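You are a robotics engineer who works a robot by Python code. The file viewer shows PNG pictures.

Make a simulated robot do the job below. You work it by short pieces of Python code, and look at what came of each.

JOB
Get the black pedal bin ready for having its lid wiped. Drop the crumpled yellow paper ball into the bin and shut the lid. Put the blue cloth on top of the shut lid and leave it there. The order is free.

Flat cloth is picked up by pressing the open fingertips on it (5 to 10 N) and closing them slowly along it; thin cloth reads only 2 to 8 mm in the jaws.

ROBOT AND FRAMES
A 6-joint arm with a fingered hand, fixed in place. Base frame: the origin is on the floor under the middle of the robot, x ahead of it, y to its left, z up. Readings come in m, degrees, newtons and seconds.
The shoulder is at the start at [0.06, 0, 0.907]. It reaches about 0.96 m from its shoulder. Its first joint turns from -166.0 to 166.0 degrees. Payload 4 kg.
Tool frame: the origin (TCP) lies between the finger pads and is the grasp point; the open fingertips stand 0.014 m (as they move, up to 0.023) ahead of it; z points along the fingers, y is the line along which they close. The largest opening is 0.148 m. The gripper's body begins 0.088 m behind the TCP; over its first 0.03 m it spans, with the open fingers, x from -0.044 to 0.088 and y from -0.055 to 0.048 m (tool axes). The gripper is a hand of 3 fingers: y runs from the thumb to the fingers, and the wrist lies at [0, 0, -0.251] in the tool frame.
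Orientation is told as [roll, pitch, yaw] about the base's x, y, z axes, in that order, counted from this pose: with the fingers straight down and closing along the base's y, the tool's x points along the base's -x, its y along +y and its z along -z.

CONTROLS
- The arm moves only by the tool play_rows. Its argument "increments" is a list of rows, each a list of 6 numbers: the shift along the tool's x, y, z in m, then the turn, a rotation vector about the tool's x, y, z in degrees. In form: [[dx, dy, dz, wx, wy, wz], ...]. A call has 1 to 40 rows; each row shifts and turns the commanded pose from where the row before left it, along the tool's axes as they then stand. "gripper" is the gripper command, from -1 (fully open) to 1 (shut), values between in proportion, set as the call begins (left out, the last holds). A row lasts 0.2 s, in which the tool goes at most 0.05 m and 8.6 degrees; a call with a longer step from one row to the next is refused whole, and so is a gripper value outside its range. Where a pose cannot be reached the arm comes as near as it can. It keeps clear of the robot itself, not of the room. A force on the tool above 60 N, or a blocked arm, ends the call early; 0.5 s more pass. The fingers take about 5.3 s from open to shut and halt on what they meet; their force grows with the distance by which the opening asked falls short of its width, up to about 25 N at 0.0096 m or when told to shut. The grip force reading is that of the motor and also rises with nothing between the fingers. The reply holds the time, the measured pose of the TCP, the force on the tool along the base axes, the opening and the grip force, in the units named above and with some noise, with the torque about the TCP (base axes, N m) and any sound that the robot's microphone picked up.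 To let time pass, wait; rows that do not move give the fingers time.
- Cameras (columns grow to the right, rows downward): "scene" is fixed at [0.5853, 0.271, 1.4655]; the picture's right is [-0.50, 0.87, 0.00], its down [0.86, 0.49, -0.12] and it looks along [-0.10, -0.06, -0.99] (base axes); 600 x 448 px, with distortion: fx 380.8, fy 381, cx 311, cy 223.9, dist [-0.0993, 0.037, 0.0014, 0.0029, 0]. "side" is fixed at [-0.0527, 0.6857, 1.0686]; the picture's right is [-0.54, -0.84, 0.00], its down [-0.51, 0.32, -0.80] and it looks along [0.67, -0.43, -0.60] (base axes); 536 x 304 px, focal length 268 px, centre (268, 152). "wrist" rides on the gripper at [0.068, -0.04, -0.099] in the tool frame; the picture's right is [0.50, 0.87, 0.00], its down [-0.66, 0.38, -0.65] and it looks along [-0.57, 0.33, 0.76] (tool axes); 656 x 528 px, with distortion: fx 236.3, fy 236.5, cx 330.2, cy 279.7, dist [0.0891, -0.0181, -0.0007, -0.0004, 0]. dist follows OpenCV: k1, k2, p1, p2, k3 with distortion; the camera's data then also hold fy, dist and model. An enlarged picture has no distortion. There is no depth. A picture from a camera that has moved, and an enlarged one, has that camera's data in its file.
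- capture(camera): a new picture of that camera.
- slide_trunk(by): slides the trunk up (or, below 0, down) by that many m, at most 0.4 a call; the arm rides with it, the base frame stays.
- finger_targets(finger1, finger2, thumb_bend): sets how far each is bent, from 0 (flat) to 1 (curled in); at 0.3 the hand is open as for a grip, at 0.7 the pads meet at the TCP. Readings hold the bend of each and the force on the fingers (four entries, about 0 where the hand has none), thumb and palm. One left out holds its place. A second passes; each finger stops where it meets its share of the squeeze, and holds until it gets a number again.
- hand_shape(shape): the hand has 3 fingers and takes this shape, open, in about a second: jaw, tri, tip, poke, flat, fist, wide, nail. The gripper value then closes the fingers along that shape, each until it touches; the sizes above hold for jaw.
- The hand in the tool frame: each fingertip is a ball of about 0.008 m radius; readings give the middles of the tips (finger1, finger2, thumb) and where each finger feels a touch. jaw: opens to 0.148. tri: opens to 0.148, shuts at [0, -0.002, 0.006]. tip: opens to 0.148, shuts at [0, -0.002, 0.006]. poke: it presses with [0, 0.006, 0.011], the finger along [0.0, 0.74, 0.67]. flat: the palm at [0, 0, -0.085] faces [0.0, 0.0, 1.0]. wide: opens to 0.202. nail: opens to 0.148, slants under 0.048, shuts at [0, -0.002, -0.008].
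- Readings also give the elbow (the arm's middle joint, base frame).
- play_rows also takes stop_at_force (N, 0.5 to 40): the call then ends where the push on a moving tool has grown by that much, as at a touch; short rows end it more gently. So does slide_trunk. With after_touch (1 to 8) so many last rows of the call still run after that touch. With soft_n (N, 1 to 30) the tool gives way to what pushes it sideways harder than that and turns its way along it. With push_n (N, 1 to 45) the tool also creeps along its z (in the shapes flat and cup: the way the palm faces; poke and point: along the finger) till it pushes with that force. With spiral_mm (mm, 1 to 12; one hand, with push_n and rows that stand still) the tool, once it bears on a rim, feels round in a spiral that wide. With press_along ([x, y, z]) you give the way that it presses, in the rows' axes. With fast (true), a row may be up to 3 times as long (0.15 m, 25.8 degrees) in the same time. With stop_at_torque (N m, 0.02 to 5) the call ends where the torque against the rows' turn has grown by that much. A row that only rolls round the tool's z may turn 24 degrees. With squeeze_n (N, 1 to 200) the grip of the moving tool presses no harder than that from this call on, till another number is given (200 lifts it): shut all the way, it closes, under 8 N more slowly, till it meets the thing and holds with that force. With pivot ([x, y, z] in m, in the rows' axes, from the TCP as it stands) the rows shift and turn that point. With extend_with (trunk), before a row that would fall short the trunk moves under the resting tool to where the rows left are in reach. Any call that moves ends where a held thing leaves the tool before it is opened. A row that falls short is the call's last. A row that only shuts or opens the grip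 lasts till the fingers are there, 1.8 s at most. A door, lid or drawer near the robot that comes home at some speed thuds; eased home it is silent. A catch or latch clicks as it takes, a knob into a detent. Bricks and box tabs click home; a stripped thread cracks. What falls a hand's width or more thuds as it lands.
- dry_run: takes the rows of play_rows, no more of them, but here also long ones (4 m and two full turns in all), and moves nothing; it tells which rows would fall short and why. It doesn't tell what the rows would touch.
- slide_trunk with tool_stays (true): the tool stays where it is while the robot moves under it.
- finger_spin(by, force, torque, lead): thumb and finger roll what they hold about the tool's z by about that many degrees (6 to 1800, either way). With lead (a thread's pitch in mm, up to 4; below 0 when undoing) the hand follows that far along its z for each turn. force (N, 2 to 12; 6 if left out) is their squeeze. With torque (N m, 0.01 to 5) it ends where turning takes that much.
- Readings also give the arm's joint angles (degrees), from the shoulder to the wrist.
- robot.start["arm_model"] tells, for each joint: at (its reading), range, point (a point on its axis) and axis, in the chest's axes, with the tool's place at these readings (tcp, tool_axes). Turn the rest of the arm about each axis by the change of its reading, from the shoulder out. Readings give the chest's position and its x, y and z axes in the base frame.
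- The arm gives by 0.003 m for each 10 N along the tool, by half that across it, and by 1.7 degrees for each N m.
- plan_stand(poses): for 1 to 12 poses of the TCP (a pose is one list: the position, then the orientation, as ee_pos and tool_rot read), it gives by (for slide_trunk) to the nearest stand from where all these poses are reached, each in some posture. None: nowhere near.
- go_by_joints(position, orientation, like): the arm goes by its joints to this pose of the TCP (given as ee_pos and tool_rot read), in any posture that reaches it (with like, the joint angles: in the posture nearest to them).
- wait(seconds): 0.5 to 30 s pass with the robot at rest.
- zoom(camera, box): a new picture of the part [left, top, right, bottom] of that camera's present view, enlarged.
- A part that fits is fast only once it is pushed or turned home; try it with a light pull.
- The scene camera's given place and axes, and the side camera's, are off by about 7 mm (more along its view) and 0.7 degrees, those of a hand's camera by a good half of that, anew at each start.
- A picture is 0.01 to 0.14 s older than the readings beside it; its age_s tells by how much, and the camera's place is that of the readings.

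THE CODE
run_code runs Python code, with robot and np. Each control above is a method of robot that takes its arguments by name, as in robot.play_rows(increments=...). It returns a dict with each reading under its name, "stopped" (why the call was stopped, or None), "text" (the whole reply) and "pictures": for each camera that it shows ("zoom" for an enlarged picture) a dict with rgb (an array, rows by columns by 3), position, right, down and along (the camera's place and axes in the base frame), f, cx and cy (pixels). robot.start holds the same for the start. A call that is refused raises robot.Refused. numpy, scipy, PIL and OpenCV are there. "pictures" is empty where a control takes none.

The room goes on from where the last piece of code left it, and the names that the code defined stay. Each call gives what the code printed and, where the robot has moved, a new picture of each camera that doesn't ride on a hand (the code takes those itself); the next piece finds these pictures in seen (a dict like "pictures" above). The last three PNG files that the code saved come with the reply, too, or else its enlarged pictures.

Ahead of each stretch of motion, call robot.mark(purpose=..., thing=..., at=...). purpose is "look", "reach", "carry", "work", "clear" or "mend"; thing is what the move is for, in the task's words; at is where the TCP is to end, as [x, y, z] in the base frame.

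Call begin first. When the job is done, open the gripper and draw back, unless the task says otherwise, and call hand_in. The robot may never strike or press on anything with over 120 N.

Request:
begin()

```text
The code runs in /workdir/runs/start0.
time_s: 0.0
ee_pos: [0.4854, -0.0799, 0.838]
tool_rot: [-0.1, 0.0, 0.0]
ft_force: [0.0, -0.5, 0.5]
ft_torque: [0.01, -0.02, -0.02]
gripper_width: 0.1478
gripper_force: 0.1
shape: jaw
bend: [0.3, 0.3, 0.3]
finger forces: [0.0, 0.0, 0.0, 0.0, 0.1, 0.0]
fingertips: [[0.0715, 0.0416, 0.0059], [-0.0711, 0.0406, 0.0063], [-0.0012, -0.0822, 0.0054]]
joint angles: [10.7, 20.0, 0.0, 110.2, -15.5, 58.2, -116.2]
elbow: [0.2263, -0.0313, 1.2604]
trunk travel left (down, up): [-0.338, 0.252]
chest position: [0.0005, 0.0008, 0.905]
chest axes: [[1.0, 0.0004, -0.0003], [-0.0004, 1.0, -0.0002], [0.0003, 0.0002, 1.0]]
at 0 s; pictures: scene, side
```

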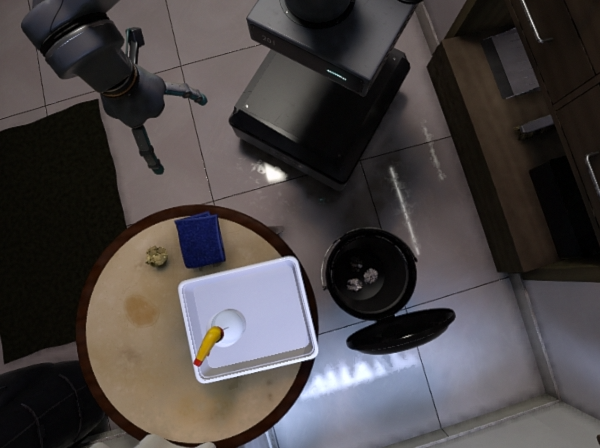

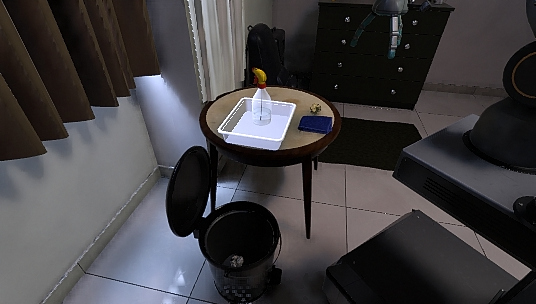

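```python
print(robot.start.keys())
print(robot.start["arm_model"])
for k,v in robot.start["pictures"].items():
    print(k,{a:b for a,b in v.items() if a!='rgb'})
z1=robot.zoom(camera="scene",box=[300,210,470,370])
z2=robot.zoom(camera="side",box=[150,130,310,304])
z3=robot.zoom(camera="scene",box=[130,195,250,285])
for z in (z1,z2,z3):
    print({a:(b if a!='rgb' else b.shape) for a,b in z['pictures']['zoom'].items()})
```

```text
dict_keys(['stopped', 'text', 'time_s', 'ee_pos', 'tool_rot', 'ft_force', 'ft_torque', 'gripper_width', 'gripper_force', 'shape', 'bend', 'finger forces', 'fingertips', 'joint angles', 'elbow', 'trunk travel left (down, up)', 'chest position', 'chest axes', 'pictures', 'arm_model'])
{'at': [10.67, 19.98, 0.0, 110.23, -15.55, 58.17, -116.25], 'range': [[-164.0, 164.0], [-84.0, 118.0], [0.0, 0.0], [2.0, 147.0], [-164.0, 164.0], [-164.0, 164.0], [-172.0, 172.0]], 'point': [[0.0598, -0.0002, -0.1655], [0.0597, -0.0002, 0.0005], [0.0992, -0.0077, 0.1111], [0.226, -0.0317, 0.3563], [0.3248, -0.0503, 0.3206], [0.484, -0.0803, 0.1837], [0.484, -0.0802, 0.1137]], 'axis': [[0.0003, 0.0002, -1.0], [0.1852, 0.9827, 0.0003], [0.0, 0.0, 0.0], [0.1852, 0.9827, 0.0003], [0.7507, -0.1413, -0.6454], [0.3828, 0.7769, -0.4998], [0.0003, 0.0003, -1.0]], 'slides': [False, False, False, False, False, False, False], 'tcp': [0.484, -0.0802, -0.067], 'tool_axes': [[-1.0, -0.0004, -0.0003], [-0.0004, 1.0, 0.0003], [0.0003, 0.0003, -1.0]]}
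scene {'position': array([0.5853, 0.271 , 1.4655]), 'right': array([-0.4958,  0.8684,  0.    ]), 'down': array([ 0.8621,  0.4922, -0.1205]), 'along': array([-0.1047, -0.0598, -0.9927]), 'f': 380.8, 'cx': 311.0, 'cy': 223.9, 'fy': 381.0, 'dist': array([-0.0993,  0.037 ,  0.0014,  0.0029,  0.    ]), 'model': 'radial', 'age_s': 0.069}
wrist {'position': array([ 0.4171, -0.1192,  0.9371]), 'right': array([-5.009e-01,  8.655e-01, -6.000e-04]), 'down': array([0.6548, 0.3794, 0.6537]), 'along': array([ 0.566 ,  0.327 , -0.7568]), 'f': 236.3, 'cx': 330.2, 'cy': 279.7, 'fy': 236.5, 'dist': array([ 0.0891, -0.0181, -0.0007, -0.0004,  0.    ]), 'model': 'radial', 'age_s': 0.027}
side {'position': array([-0.0527,  0.6857,  1.0686]), 'right': array([-0.5401, -0.8416,  0.    ]), 'down': array([-0.5055,  0.3244, -0.7995]), 'along': array([ 0.6728, -0.4318, -0.6007]), 'f': 268.0, 'cx': 268.0, 'cy': 152.0, 'age_s': 0.119}
{'position': array([0.5853, 0.271 , 1.4655]), 'right': array([-0.4958,  0.8684,  0.    ]), 'down': array([ 0.8621,  0.4922, -0.1205]), 'along': array([-0.1047, -0.0598, -0.9927]), 'f': 1038.3, 'cx': 93.4, 'cy': 38.7, 'age_s': 0.069, 'rgb': (447, 600, 3)}
{'position': array([-0.0527,  0.6857,  1.0686]), 'right': array([-0.5401, -0.8416,  0.    ]), 'down': array([-0.5055,  0.3244, -0.7995]), 'along': array([ 0.6728, -0.4318, -0.6007]), 'f': 468.3, 'cx': 334.4, 'cy': 38.4, 'age_s': 0.119, 'rgb': (304, 536, 3)}
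{'position': array([0.5853, 0.271 , 1.4655]), 'right': array([-0.4958,  0.8684,  0.    ]), 'down': array([ 0.8621,  0.4922, -0.1205]), 'along': array([-0.1047, -0.0598, -0.9927]), 'f': 1829.5, 'cx': 894.1, 'cy': 144.6, 'age_s': 0.069, 'rgb': (447, 600, 3)}
at 0 s; pictures: 002_zoom.png, 003_zoom.png, 004_zoom.png
```

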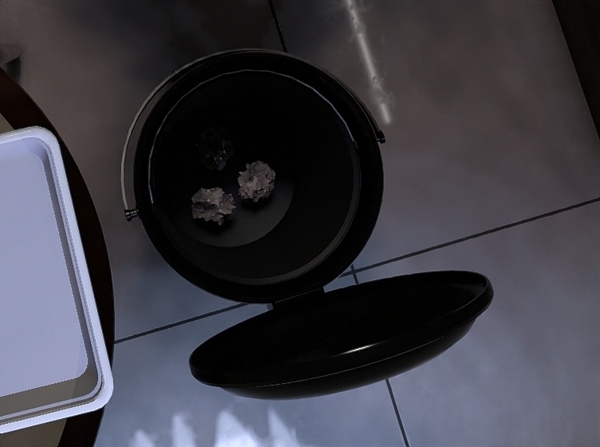

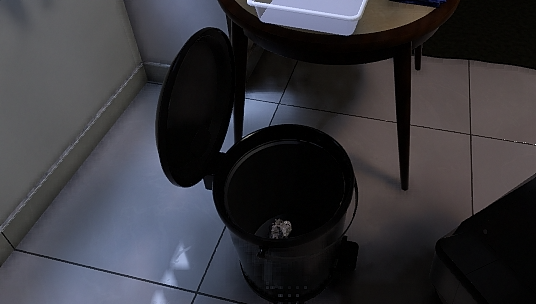

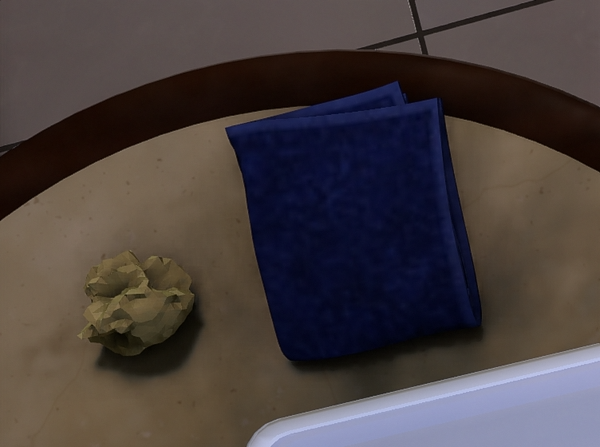

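```python
import cv2
from PIL import Image
from scipy.spatial.transform import Rotation as Rot
def ray(p,u,v):
    K=np.array([[p['f'],0,p['cx']],[0,p.get('fy',p['f']),p['cy']],[0,0,1]])
    d=np.array(p['dist']) if 'dist' in p else np.zeros(5)
    n=cv2.undistortPointsIter(np.array([[[u,v]]],float),K,d,None,None,(3,100,1e-9))[0,0]
    r=np.array(p['right'])*n[0]+np.array(p['down'])*n[1]+np.array(p['along'])
    return np.array(p['position']),r/np.linalg.norm(r)
def onz(p,u,v,z):
    o,r=ray(p,u,v); return o+r*(z-o[2])/r[2]
def proj(p,X):
    X=np.atleast_2d(X)-np.array(p['position'])
    c=np.c_[X@p['right'],X@p['down'],X@p['along']]
    K=np.array([[p['f'],0,p['cx']],[0,p.get('fy',p['f']),p['cy']],[0,0,1]])
    d=np.array(p['dist']) if 'dist' in p else np.zeros(5)
    return cv2.projectPoints(c,np.zeros(3),np.zeros(3),K,d)[0][:,0]
def tri(*obs):
    A=np.zeros((3,3));b=np.zeros(3);rs=[]
    for p,u,v in obs:
        o,r=ray(p,u,v);M=np.eye(3)-np.outer(r,r);A+=M;b+=M@o;rs.append((o,M))
    X=np.linalg.solve(A,b)
    return X.round(4),[round(float(np.linalg.norm(M@(X-o))),4) for o,M in rs]
def save(p,name,g=0.5,s=2):
    a=(p['rgb'] if isinstance(p,dict) else p).astype(float)/255
    im=(255*a**g).astype(np.uint8)
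    im=cv2.resize(im,None,fx=s,fy=s,interpolation=cv2.INTER_CUBIC)
    Image.fromarray(im).save(name)
def zm(cam,box,n=1):
    ps=[robot.zoom(camera=cam,box=box)['pictures']['zoom'] for i in range(n)]
    p=dict(ps[0]); p['rgb']=np.mean([q['rgb'].astype(float) for q in ps],0)
    return p
np.set_printoptions(precision=4,suppress=True)
sb=zm('scene',[300,210,470,370],3); db=zm('side',[150,130,310,304],3); dt=zm('side',[270,90,350,140],3)
save(sb,'a.png',.45);save(db,'b.png',.45);save(dt,'c.png',.7)
```

```text
at 0 s; pictures: a.png, b.png, c.png
```

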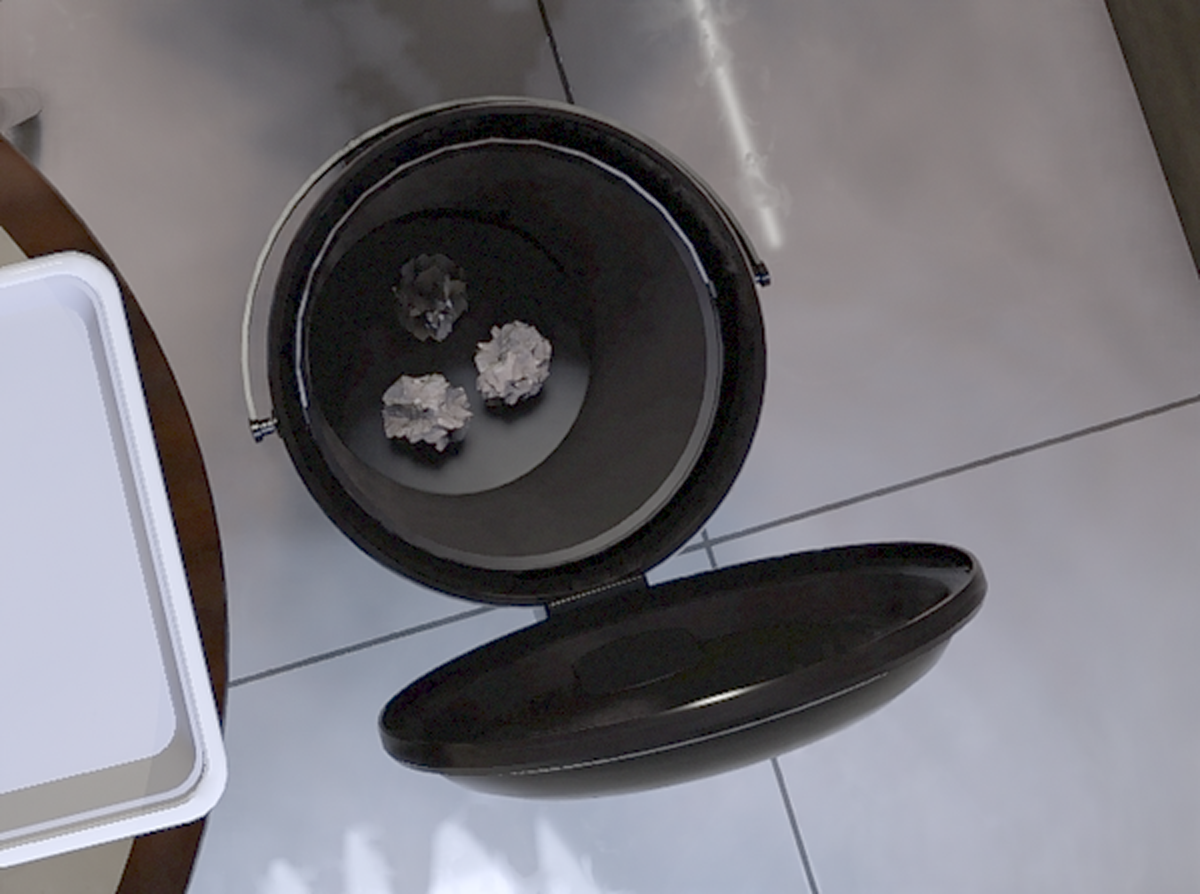

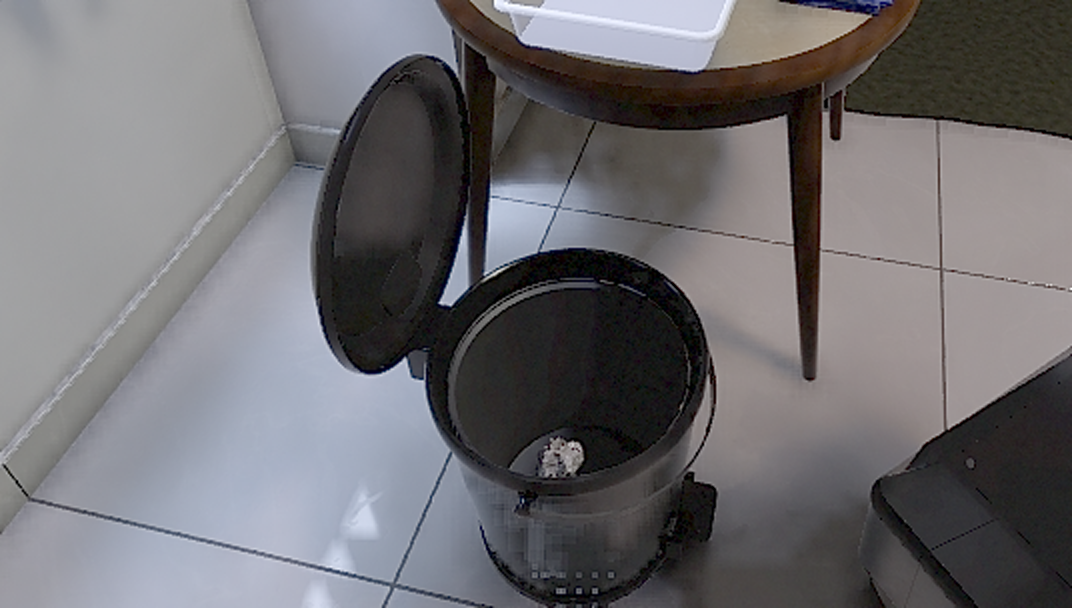

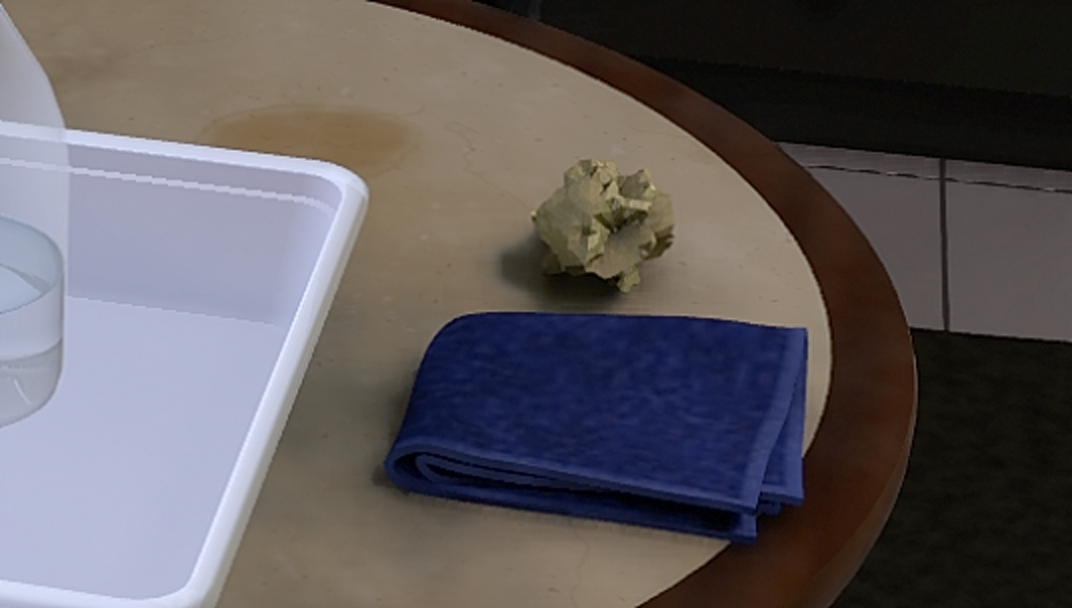

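```python
st=zm('scene',[130,195,250,285],3)
w0=robot.capture(camera='wrist')['pictures']['wrist']
save(st,'a.png',.6);save(w0,'b.png',.7)
S=robot.start['pictures']['scene'];D=robot.start['pictures']['side']
print('ball',tri((st,136,302),(dt,603/2,224/2)))
print('cloth c1',tri((st,226,128),(dt,807/2,329/2)))
print('cloth c2',tri((st,440,98),(dt,756/2,503/2)))
print('cloth c3',tri((st,398,82),(dt,803/2,497/2)))
print('cloth c4',tri((st,480,325),(dt,385/2,465/2)))
dt2=zm('side',[195,60,345,170],3); save(dt2,'c.png',.7)
```

```text
ball (array([ 0.7563, -0.0943,  0.4906]), [0.0017, 0.0017])
cloth c1 (array([ 0.6539, -0.1015,  0.4922]), [0.0022, 0.0022])
cloth c2 (array([ 0.583 , -0.0118,  0.4877]), [0.002, 0.002])
cloth c3 (array([ 0.5869, -0.0387,  0.4787]), [0.0022, 0.0022])
cloth c4 (array([0.6773, 0.0689, 0.4801]), [0.0021, 0.0021])
at 0 s; pictures: a.png, b.png, c.png
```

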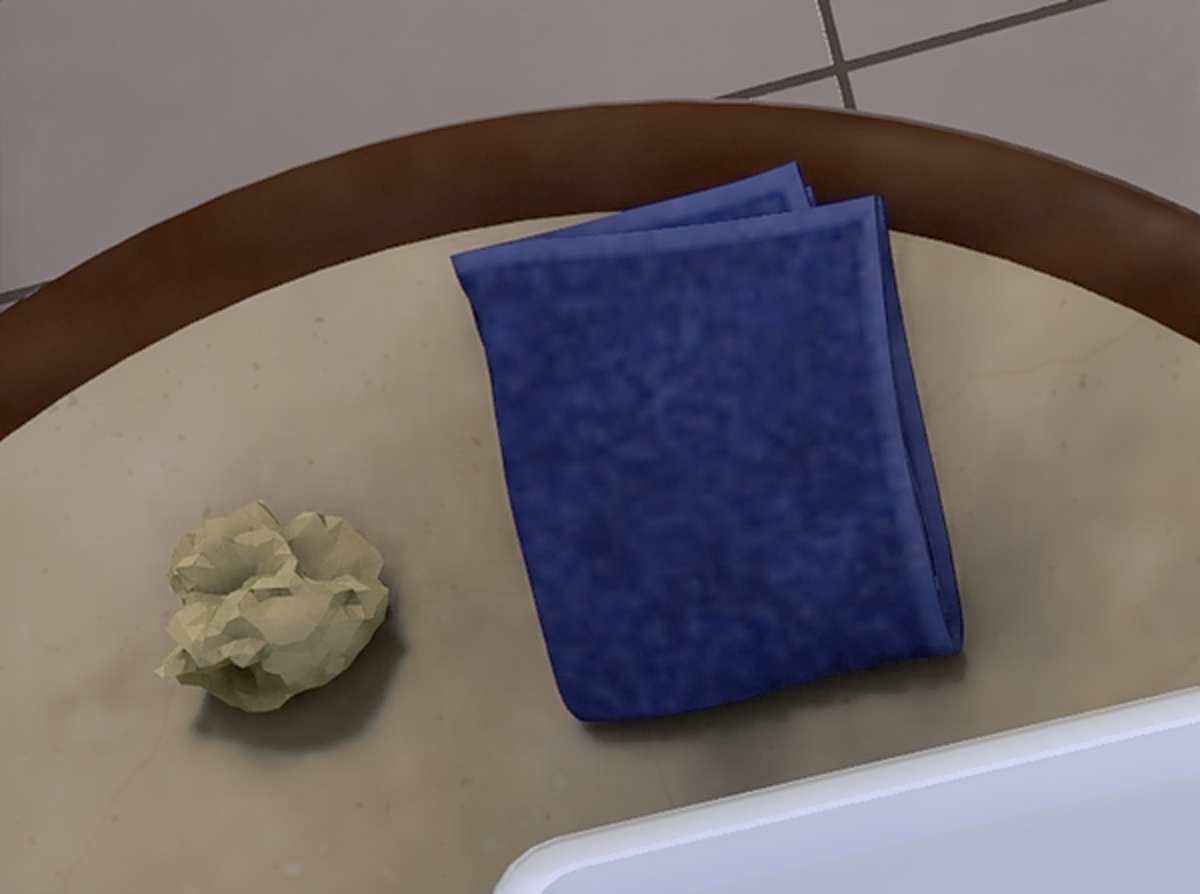

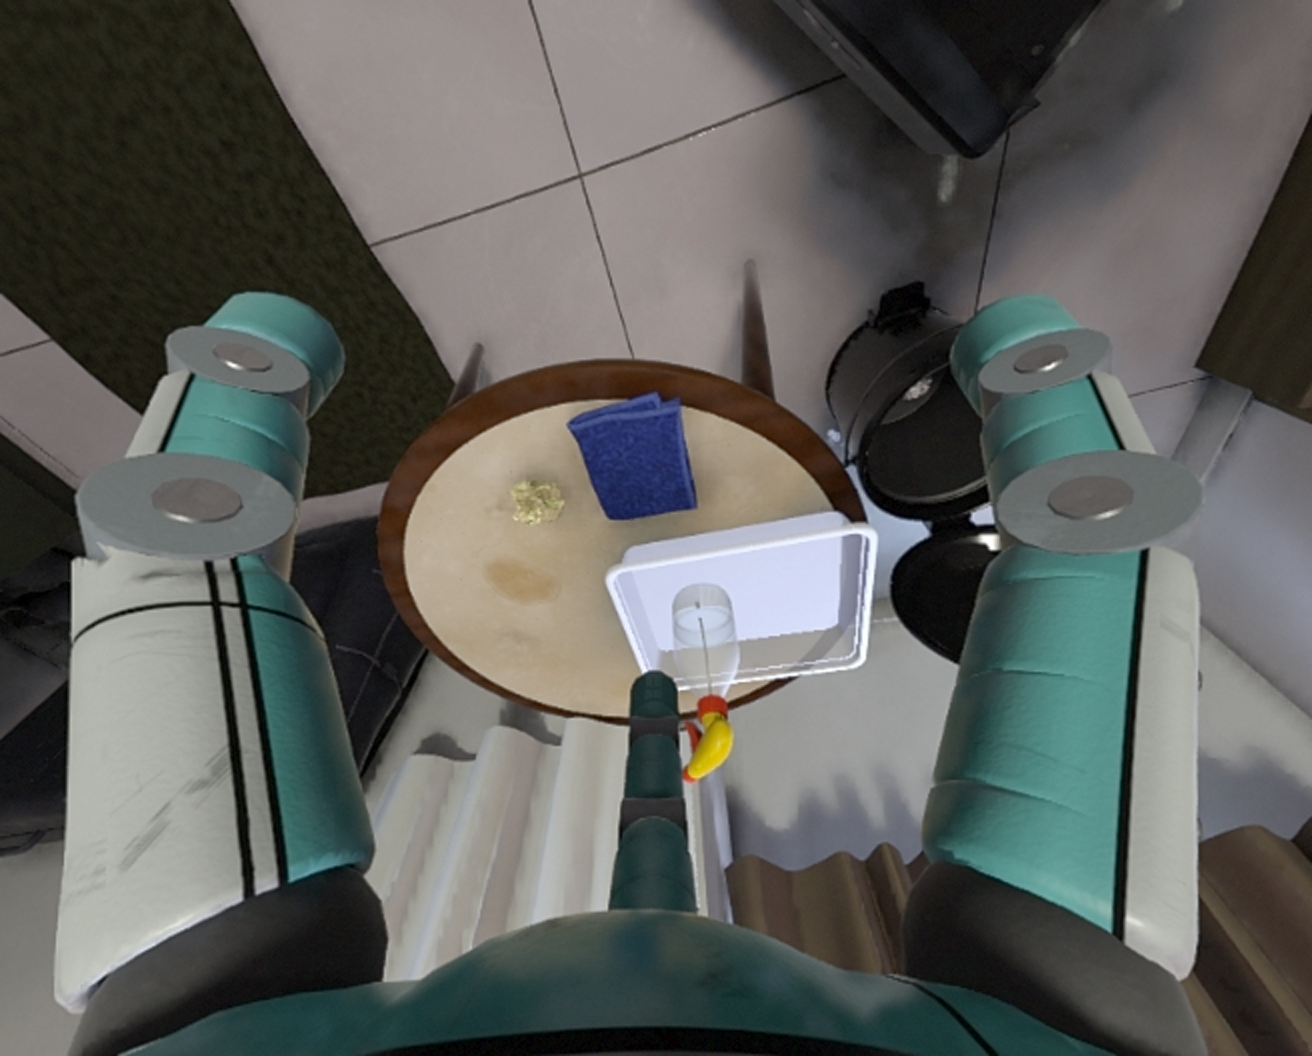

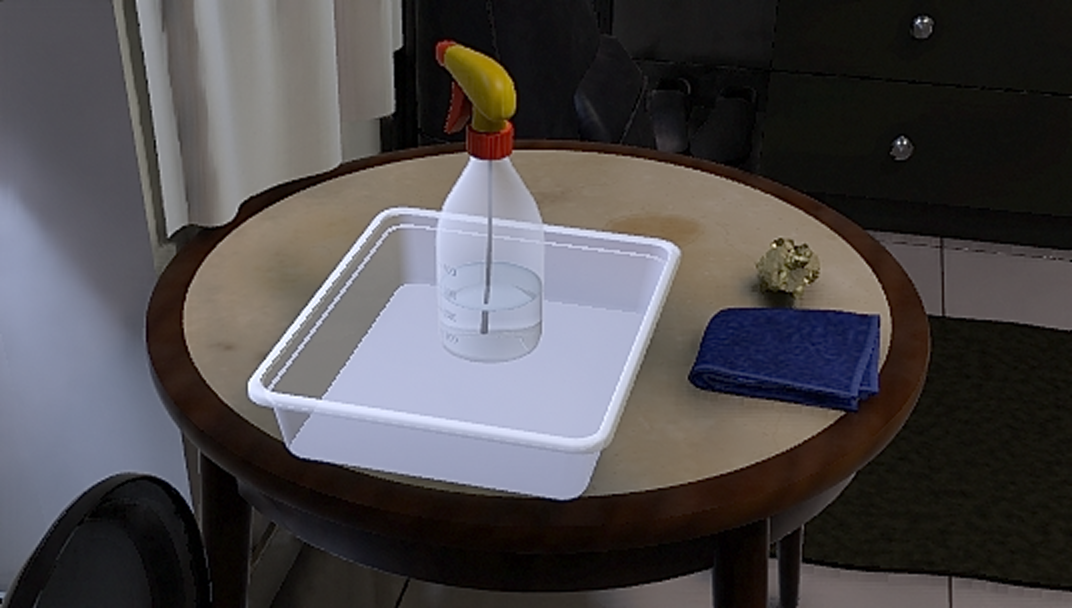

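```python
wt=zm('wrist',[240,185,360,285],3)
save(wt,'a.png',.8)
print(wt['rgb'].shape)
print('tray A',tri((S,180,284),(dt2,678/2,246/2),(w0,609/2,570/2)))
print('tray B',tri((S,296,257),(dt2,602/2,446/2),(w0,873/2,526/2)))
print('tray C',tri((S,317,356),(dt2,250/2,394/2),(w0,862/2,665/2)))
print('tray D',tri((S,199,382),(dt2,388/2,211/2)))
print('nozzle',tri((S,197,364),(dt2,441/2,52/2),(w0,688/2,777/2)))
print('pivot R',tri((sb,763/2,275/2),(db,526/2,503/2)))
from scipy.optimize import least_squares
rimS=np.array([(270,370),(283,280),(330,190),(420,122),(510,105),(620,135),(700,200),(750,280),(766,370),(750,450),(700,532),(650,572),(520,605),(440,592),(350,540),(290,455)])/2
rimD=np.array([(428,380),(440,335),(480,285),(530,257),(580,249),(640,262),(690,305),(709,360),(700,410),(660,460),(600,488),(550,492),(490,478),(445,435)])/2
def res(x):
    r=[]
    for p,pts in((sb,rimS),(db,rimD)):
        for u,v in pts:
            r.append(np.linalg.norm(onz(p,u,v,x[2])[:2]-x[:2])-x[3])
    return r
f=least_squares(res,[.5,.4,.35,.13]);print(f.x,np.round(f.fun,3))
for u,v in [(548,606),(643,577),(262,430),(763,275)]:
    print(onz(sb,u/2,v/2,f.x[2]))
dl=zm('side',[155,140,235,245],4);save(dl,'b.png',.4,3)
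sl=zm('scene',[340,295,460,365],4);save(sl,'c.png',.4,2)
```

```text
(527, 656, 3)
tray A (array([0.7726, 0.0114, 0.5303]), [0.0049, 0.002, 0.0063])
tray B (array([0.5726, 0.2247, 0.534 ]), [0.0035, 0.002, 0.005])
tray C (array([0.7513, 0.3873, 0.5341]), [0.0054, 0.001, 0.0057])
tray D (array([0.9554, 0.1711, 0.5297]), [0.0018, 0.0018])
nozzle (array([0.8605, 0.1695, 0.6926]), [0.0038, 0.0017, 0.0026])
pivot R (array([0.3925, 0.5503, 0.2478]), [0.0032, 0.0032])
[0.5042 0.4452 0.2579 0.1439] [-0.    -0.001  0.001  0.003  0.002 -0.001 -0.004 -0.002 -0.002 -0.002
 -0.002 -0.003 -0.004 -0.003 -0.001 -0.     0.003  0.001  0.003  0.005
  0.005  0.    -0.005 -0.004 -0.001  0.002  0.003  0.002  0.004  0.002]
[0.6189 0.5265 0.2579]
[0.578  0.5658 0.2579]
[0.6136 0.3368 0.2579]
[0.3926 0.5452 0.2579]
at 0 s; pictures: a.png, b.png, c.png
```

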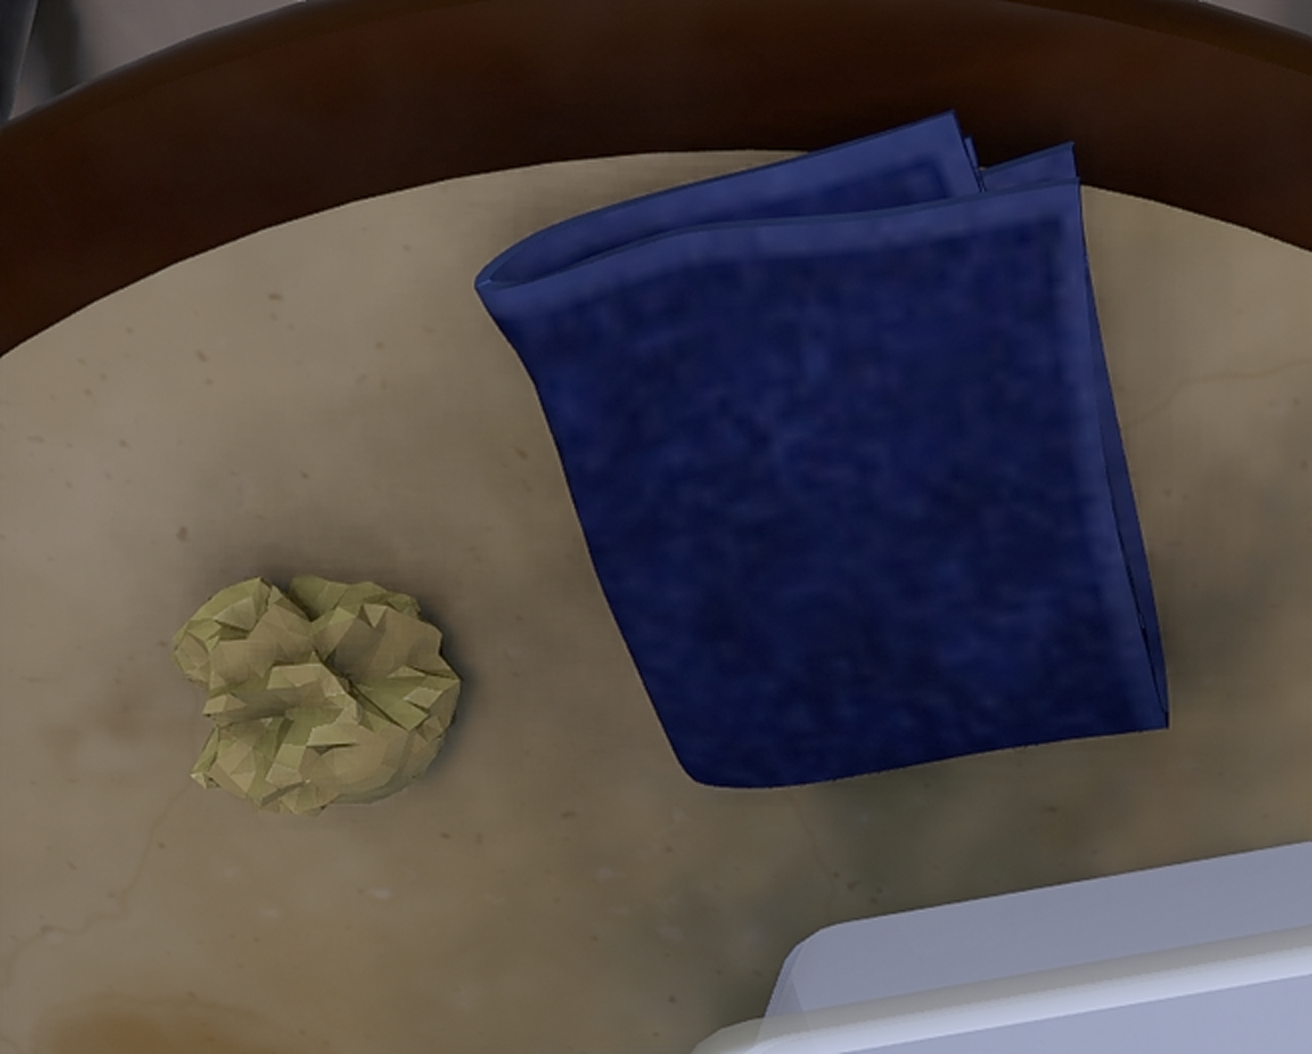

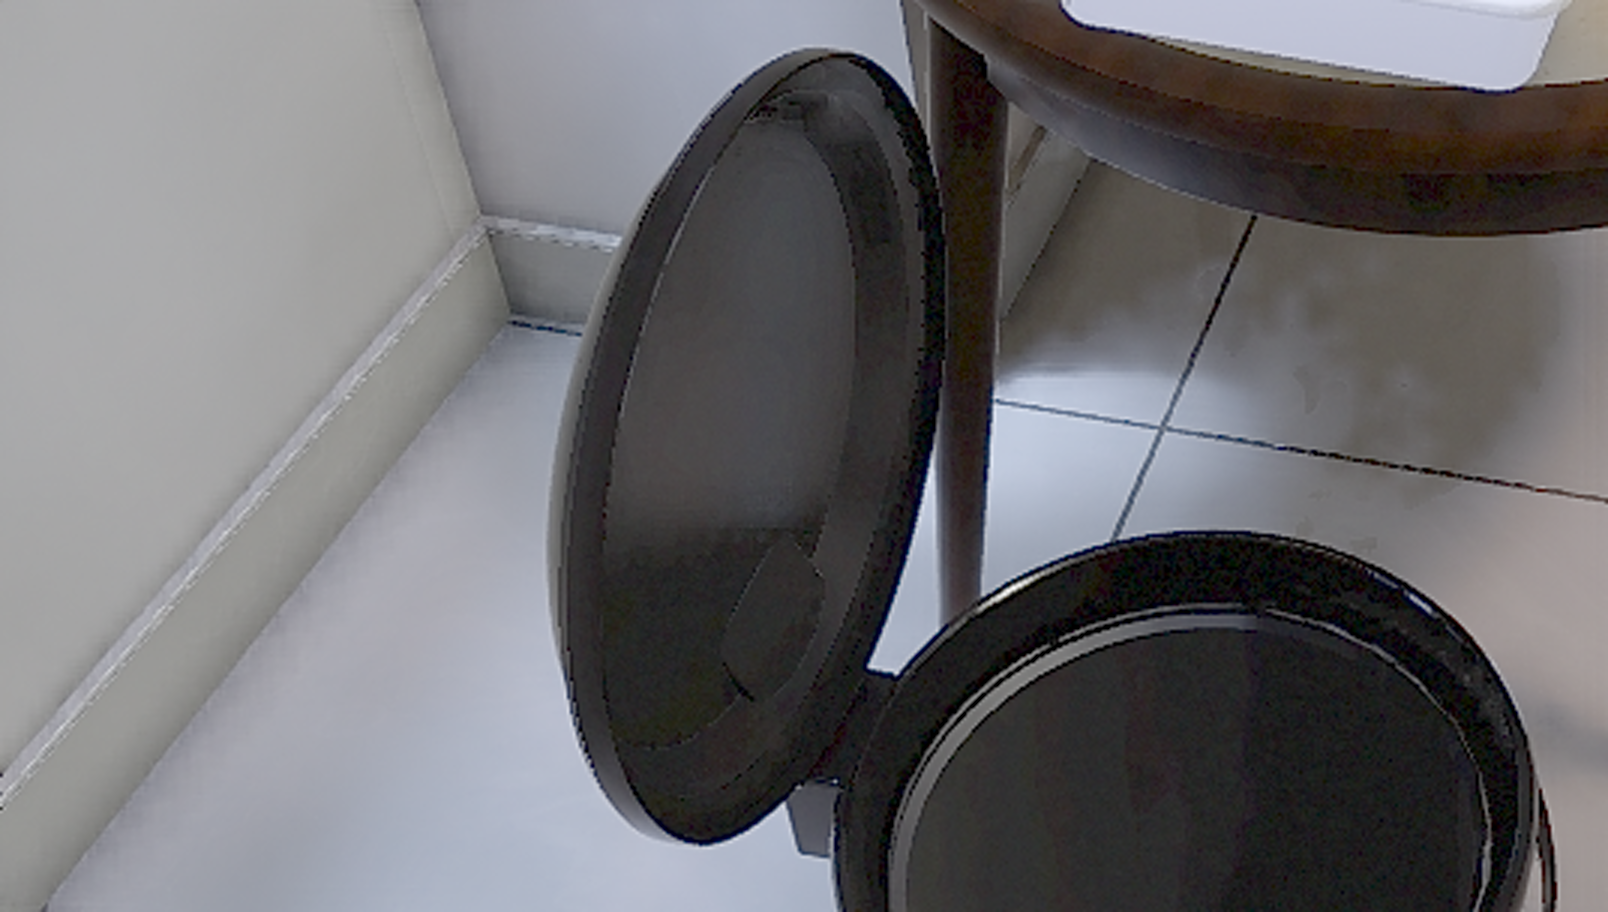

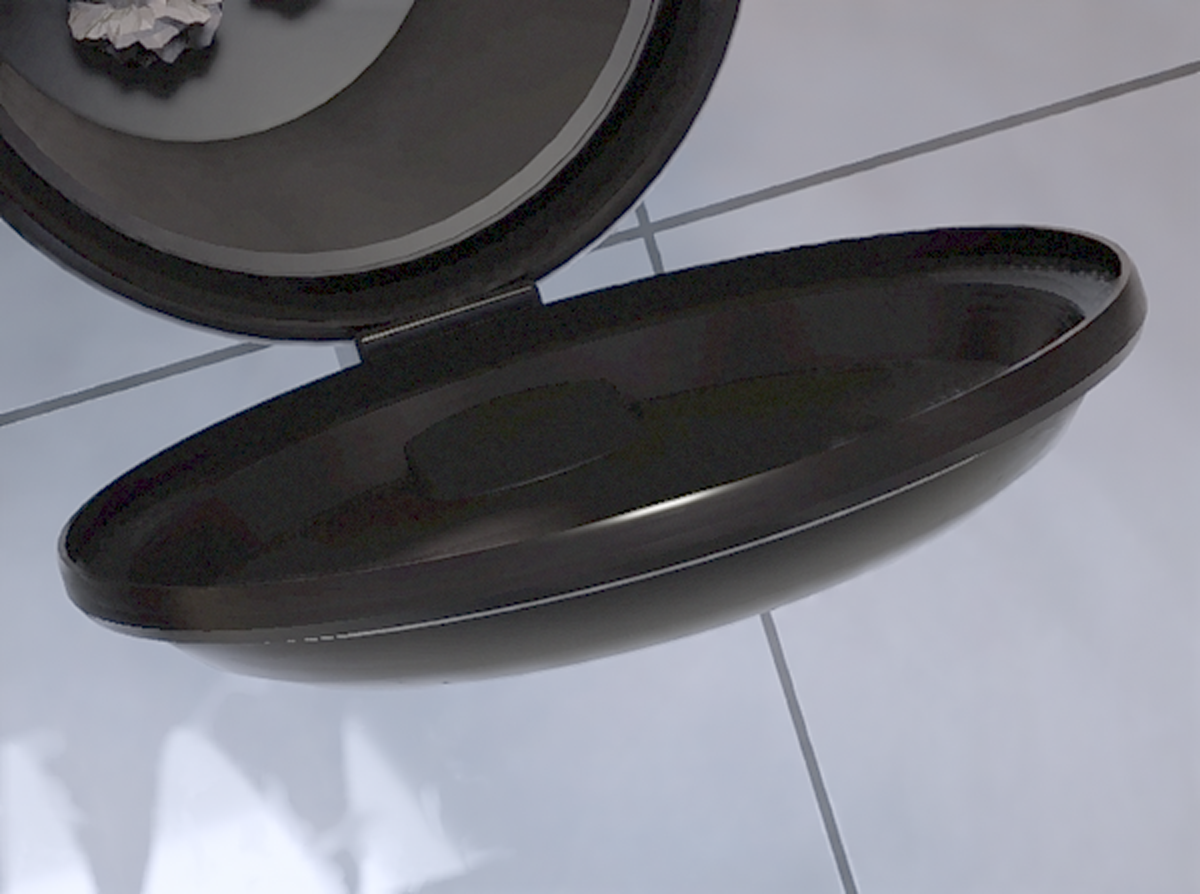

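```python
print(onz(st,420,34,0),onz(w0,581/2,176/2,0),onz(db,941/2,269/2,0))
print(onz(sl,648/2,229/2,0),onz(db,395/2,583/2,0))
print(onz(dl,1162/3,428/3,0))
for n,o in dict(c1=[(st,451,256),(dt,807,329),(wt,475,283)],c2=[(st,880,196),(dt,756,503),(wt,1079,180)],c3=[(st,797,162),(dt,803,497),(wt,953,111)],c2low=[(dt,756,541),(wt,1073,143)],ball=[(st,275,605),(dt,603,224),(wt,318,692)]).items():
    print(n,tri(*[(p,u/2,v/2) for p,u,v in o]))
h1=zm('scene',[100,20,220,185],2);h2=zm('side',[340,0,440,70],2)
save(h1,'a.png',.5);save(h2,'b.png',.5)
R0=np.diag([-1.,1,-1])
def Rm(rpy): return Rot.from_euler('xyz',rpy,degrees=True).as_matrix()@R0
s=robot.start
tips=np.array(s['ee_pos'])+np.array(s['fingertips'])@Rm(s['tool_rot']).T
print(tips,proj(h1,tips)*2,proj(h2,tips)*2)
```

```text
[ 0.5432 -0.1969  0.    ] [ 0.5216 -0.1966  0.    ] [ 0.5231 -0.1664  0.    ]
[0.5339 0.657  0.    ] [0.5241 0.6749 0.    ]
[0.9478 0.2552 0.    ]
c1 (array([ 0.6497, -0.0983,  0.4934]), [0.0053, 0.0031, 0.0064])
c2 (array([ 0.5783, -0.0091,  0.4893]), [0.0051, 0.0036, 0.0068])
c3 (array([ 0.5814, -0.0347,  0.4816]), [0.0059, 0.0036, 0.007])
c2low (array([ 0.574 , -0.0074,  0.4762]), [0.0039, 0.0039])
ball (array([ 0.7524, -0.0909,  0.4912]), [0.0043, 0.0024, 0.0056])
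[[ 0.4139 -0.0383  0.832 ]
 [ 0.5565 -0.0393  0.8316]
 [ 0.4866 -0.1621  0.8327]] [[867.0309 444.7409]
 [643.4986 792.6896]
 [450.3148 448.6398]] [[558.4851 467.4258]
 [232.7334 368.702 ]
 [605.376  360.1055]]
at 0 s; pictures: a.png, b.png
```

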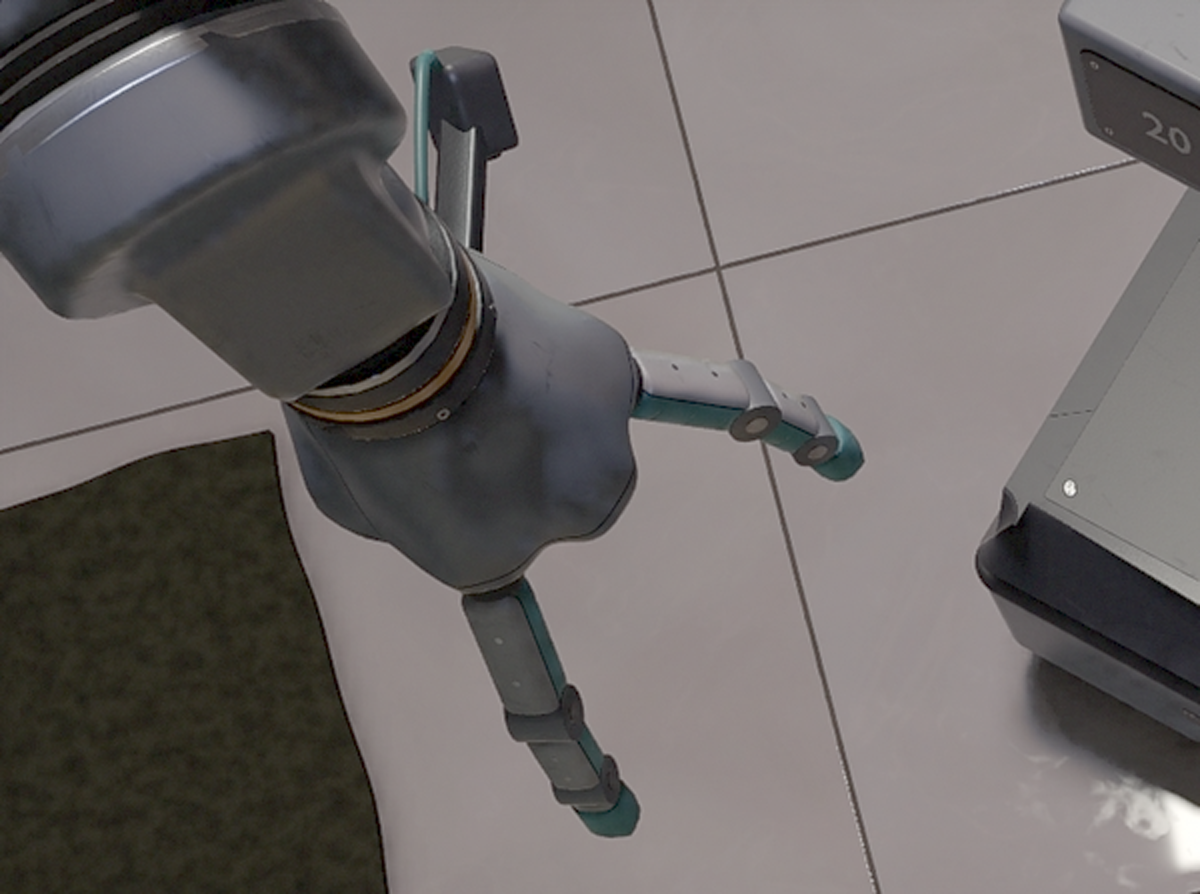

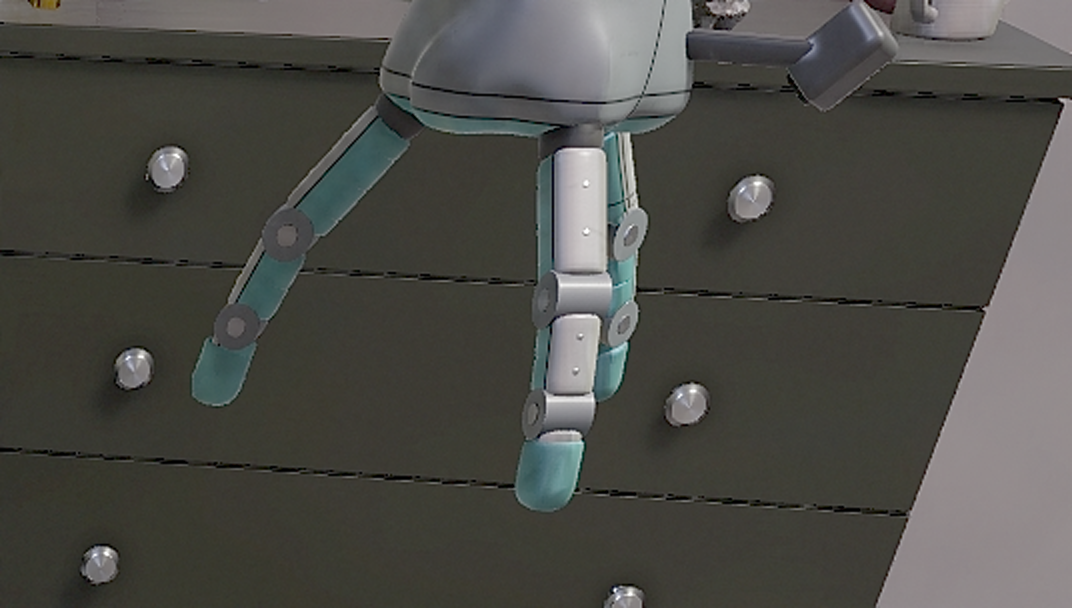

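```python
def camname(p):
    o=np.array(p['position'])
    if np.linalg.norm(o-S['position'])<1e-3: return 0
    if np.linalg.norm(o-D['position'])<1e-3: return 1
    return 2
def corr(p,x=None):
    x=CX if x is None else x
    i=camname(p); e=x[6*i:6*i+6]
    A=np.c_[p['right'],p['down'],p['along']]
    B=A@Rot.from_rotvec(e[3:]).as_matrix()
    q=dict(p);q['position']=np.array(p['position'])+A@e[:3];q['right'],q['down'],q['along']=B.T
    return q
pts=[
 ([(st,451,256),(dt,807,329),(wt,475,283)],None,1),
 ([(st,880,196),(dt,756,503),(wt,1079,180)],None,1),
 ([(st,797,162),(dt,803,497),(wt,953,111)],None,1),
 ([(dt,756,541),(wt,1073,143)],None,1),
 ([(st,275,605),(dt,603,224),(wt,318,692)],None,2),
 ([(st,840,68),(w0,581,176),(db,941,269)],'floor',1.5),
 ([(sl,648,229),(db,395,583)],'floor',1.5),
 ([(sb,763,275),(db,526,503)],None,2),
 ([(S,394,728),(dt2,441,52),(w0,688,777)],None,4),
 ([(S,592,514),(dt2,602,446),(w0,873,526)],None,4),
 ([(S,634,712),(dt2,250,394),(w0,862,665)],None,4),
 ([(h1,838,455),(h2,546,482)],tips[0],1.5),
 ([(h1,612,812),(h2,217,381),(w0,654,692)],tips[1],2),
 ([(h2,600,374)],tips[2],2),
]
X0=[ (k if isinstance(k,np.ndarray) else tri(*[(p,u/2,v/2) for p,u,v in o])[0]) for o,k,w in pts]
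def resb(x):
    r=list(x[:18]/np.array([.004,.004,.007,.008,.008,.008]*2+[.0025,.0025,.004,.005,.005,.005]))
    for j,(o,k,w) in enumerate(pts):
        X=x[18+3*j:21+3*j]
        for p,u,v in o:
            oo,d=ray(corr(p,x),u/2,v/2); e=X-oo; n=np.linalg.norm(e)
            r+=list(np.cross(e/n,d)/(0.001*w*max(1,.6/n)))
        if isinstance(k,np.ndarray): r+=list((X-k)/.001)
        elif k=='floor': r.append(X[2]/.001)
    return np.array(r)
fb=least_squares(resb,np.r_[np.zeros(18),np.ravel(X0)])
CX=fb.x[:18];print(CX.reshape(3,6),fb.cost);print(fb.x[18:].reshape(-1,3))
def res(x):
    r=[]
    for p,pts_ in((sb,rimS),(db,rimD)):
        for u,v in pts_:
            r.append(np.linalg.norm(onz(corr(p),u,v,x[2])[:2]-x[:2])-x[3])
    return r
f=least_squares(res,[.5,.4,.35,.13]);print(f.x,np.round(f.fun,3))
for u,v in [(548,606),(643,577),(262,430),(763,275)]:
    print(onz(corr(sb),u/2,v/2,f.x[2]))
# lid rim circle
lS=np.array([(60,545),(100,492),(200,430),(340,370),(560,298),(760,252),(980,226),(1080,231),(1127,272),(1085,328),(960,395),(780,468),(560,533),(340,574),(160,588),(85,576)])/2
lD=np.array([(835,54),(900,95),(938,190),(945,300),(925,470),(880,640),(780,805),(705,843),(640,805),(585,700),(568,560),(590,380),(650,225),(740,105)])/3
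def circ(x,n=720):
    c=x[:3];az,el=x[3:5]
    nn=np.array([np.cos(az)*np.cos(el),np.sin(az)*np.cos(el),np.sin(el)])
    a=np.array([-np.sin(az),np.cos(az),0]);b=np.cross(nn,a)
    t=np.linspace(0,2*np.pi,n)[:,None]
    return c+x[5]*(a*np.cos(t)+b*np.sin(t))
def resl(x):
    C=circ(x,4000);r=[]
    for p,q in((sl,lS),(dl,lD)):
        P=proj(corr(p),C)
        r+=[np.min(np.linalg.norm(P-u,axis=1))/p['f'] for u in q]
    return r
fl=least_squares(resl,[.62,.58,.41,.8,-.1,.145],diff_step=1e-3);print(fl.x,np.degrees(fl.x[3:5]),np.round(fl.fun,4))
C=circ(fl.x);print(C[C[:,2].argmax()],C[C[:,2].argmin()])
```

```text
[[ 0.0011 -0.0025  0.0084  0.0051  0.0072  0.0049]
 [ 0.0004  0.0001  0.0046  0.0037  0.0081 -0.0069]
 [ 0.0015  0.0019  0.0033 -0.0039  0.0042  0.0006]] 8.846239737227016
[[ 0.6378 -0.0911  0.5093]
 [ 0.5697 -0.0052  0.5021]
 [ 0.5723 -0.0298  0.4957]
 [ 0.569  -0.0067  0.4884]
 [ 0.7371 -0.0838  0.5071]
 [ 0.5255 -0.1883 -0.0002]
 [ 0.5218  0.6597  0.    ]
 [ 0.3833  0.5451  0.2668]
 [ 0.8471  0.1686  0.7   ]
 [ 0.5661  0.2238  0.5425]
 [ 0.7411  0.3837  0.5431]
 [ 0.4139 -0.0386  0.8321]
 [ 0.5569 -0.039   0.8317]
 [ 0.4862 -0.1624  0.8329]]
[0.4924 0.4422 0.2764 0.1407] [-0.001 -0.003 -0.002  0.    -0.    -0.003 -0.004 -0.001  0.     0.001
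  0.001  0.001 -0.001 -0.001  0.    -0.    -0.001 -0.003 -0.001  0.003
  0.005  0.003 -0.002 -0.001  0.002  0.003  0.003  0.002  0.002 -0.001]
[0.607  0.5239 0.2764]
[0.5672 0.5626 0.2764]
[0.6007 0.3382 0.2764]
[0.3854 0.5438 0.2764]
[ 0.5858  0.5456  0.4569  0.7898 -0.0119  0.1433] [45.2503 -0.6843] [0.003  0.0002 0.0001 0.0001 0.0011 0.0018 0.0023 0.002  0.005  0.0068
 0.0067 0.0049 0.0031 0.0019 0.0007 0.0027 0.0021 0.0024 0.0008 0.0015
 0.0021 0.0004 0.0014 0.0004 0.0042 0.002  0.0063 0.0084 0.0055 0.0003]
[0.5873 0.5466 0.6002] [0.5848 0.5442 0.3136]
at 0 s; pictures: none, as the robot has not moved
```

```python
best=[]
for el in (-.5,-.3,-.15,0,.15):
  for z in (.38,.42,.46):
    g=least_squares(resl,[.6,.56,z,.8,el,.145],diff_step=1e-3,x_scale=[.01,.01,.01,.05,.05,.01]);best.append((g.cost,g.x,g.fun))
best.sort(key=lambda a:a[0])
for c,x,fu in best[:8]: print(c,x,np.degrees(x[3:5]))
xl=best[0][1];print(best[0][2])
C=circ(xl);print(C[C[:,2].argmax()],C[C[:,2].argmin()])
def over(p,Xs,name,g=.45,s=2,c=True):
    a=(255*(p['rgb']/255.)**g).astype(np.uint8);a=cv2.resize(a,None,fx=s,fy=s,interpolation=cv2.INTER_CUBIC)
    for u in proj(corr(p) if c else p,Xs)*s:
        if abs(u).max()<5000: cv2.circle(a,(int(u[0]),int(u[1])),2,(255,0,0),-1)
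    Image.fromarray(a).save(name)
over(sl,C[::6],'a.png');over(dl,C[::6],'b.png')
wb=zm('wrist',[400,130,540,345],3);over(wb,C[::6],'c.png')
```

```text
0.00018292295529199063 [ 0.5858  0.5456  0.4569  0.7898 -0.0119  0.1433] [45.2516 -0.6806]
0.0001829246981171002 [ 0.5858  0.5456  0.4569  0.7898 -0.012   0.1433] [45.2502 -0.6876]
0.00018292483303751391 [ 0.5858  0.5456  0.4569  0.7898 -0.0121  0.1433] [45.253  -0.6947]
0.00018292625458984747 [ 0.5858  0.5456  0.4569  0.7897 -0.0118  0.1433] [45.2471 -0.6765]
0.00018292764838507604 [ 0.5858  0.5456  0.4569  0.7897 -0.012   0.1433] [45.2492 -0.6878]
0.00018292842774903843 [ 0.5858  0.5456  0.4569  0.7897 -0.0121  0.1433] [45.2493 -0.691 ]
0.00018293027398000861 [ 0.5858  0.5456  0.4569  0.7898 -0.012   0.1433] [45.2514 -0.6849]
0.0001829306055844972 [ 0.5858  0.5456  0.457   0.7898 -0.0119  0.1433] [45.2524 -0.6844]
[0.003  0.0002 0.0001 0.0001 0.0011 0.0018 0.0022 0.002  0.005  0.0068
 0.0067 0.0049 0.0031 0.0018 0.0007 0.0027 0.0021 0.0024 0.0008 0.0015
 0.0021 0.0004 0.0014 0.0004 0.0041 0.002  0.0063 0.0084 0.0055 0.0003]
[0.5872 0.5466 0.6003] [0.5848 0.5442 0.3136]
at 0 s; pictures: a.png, b.png, c.png
```

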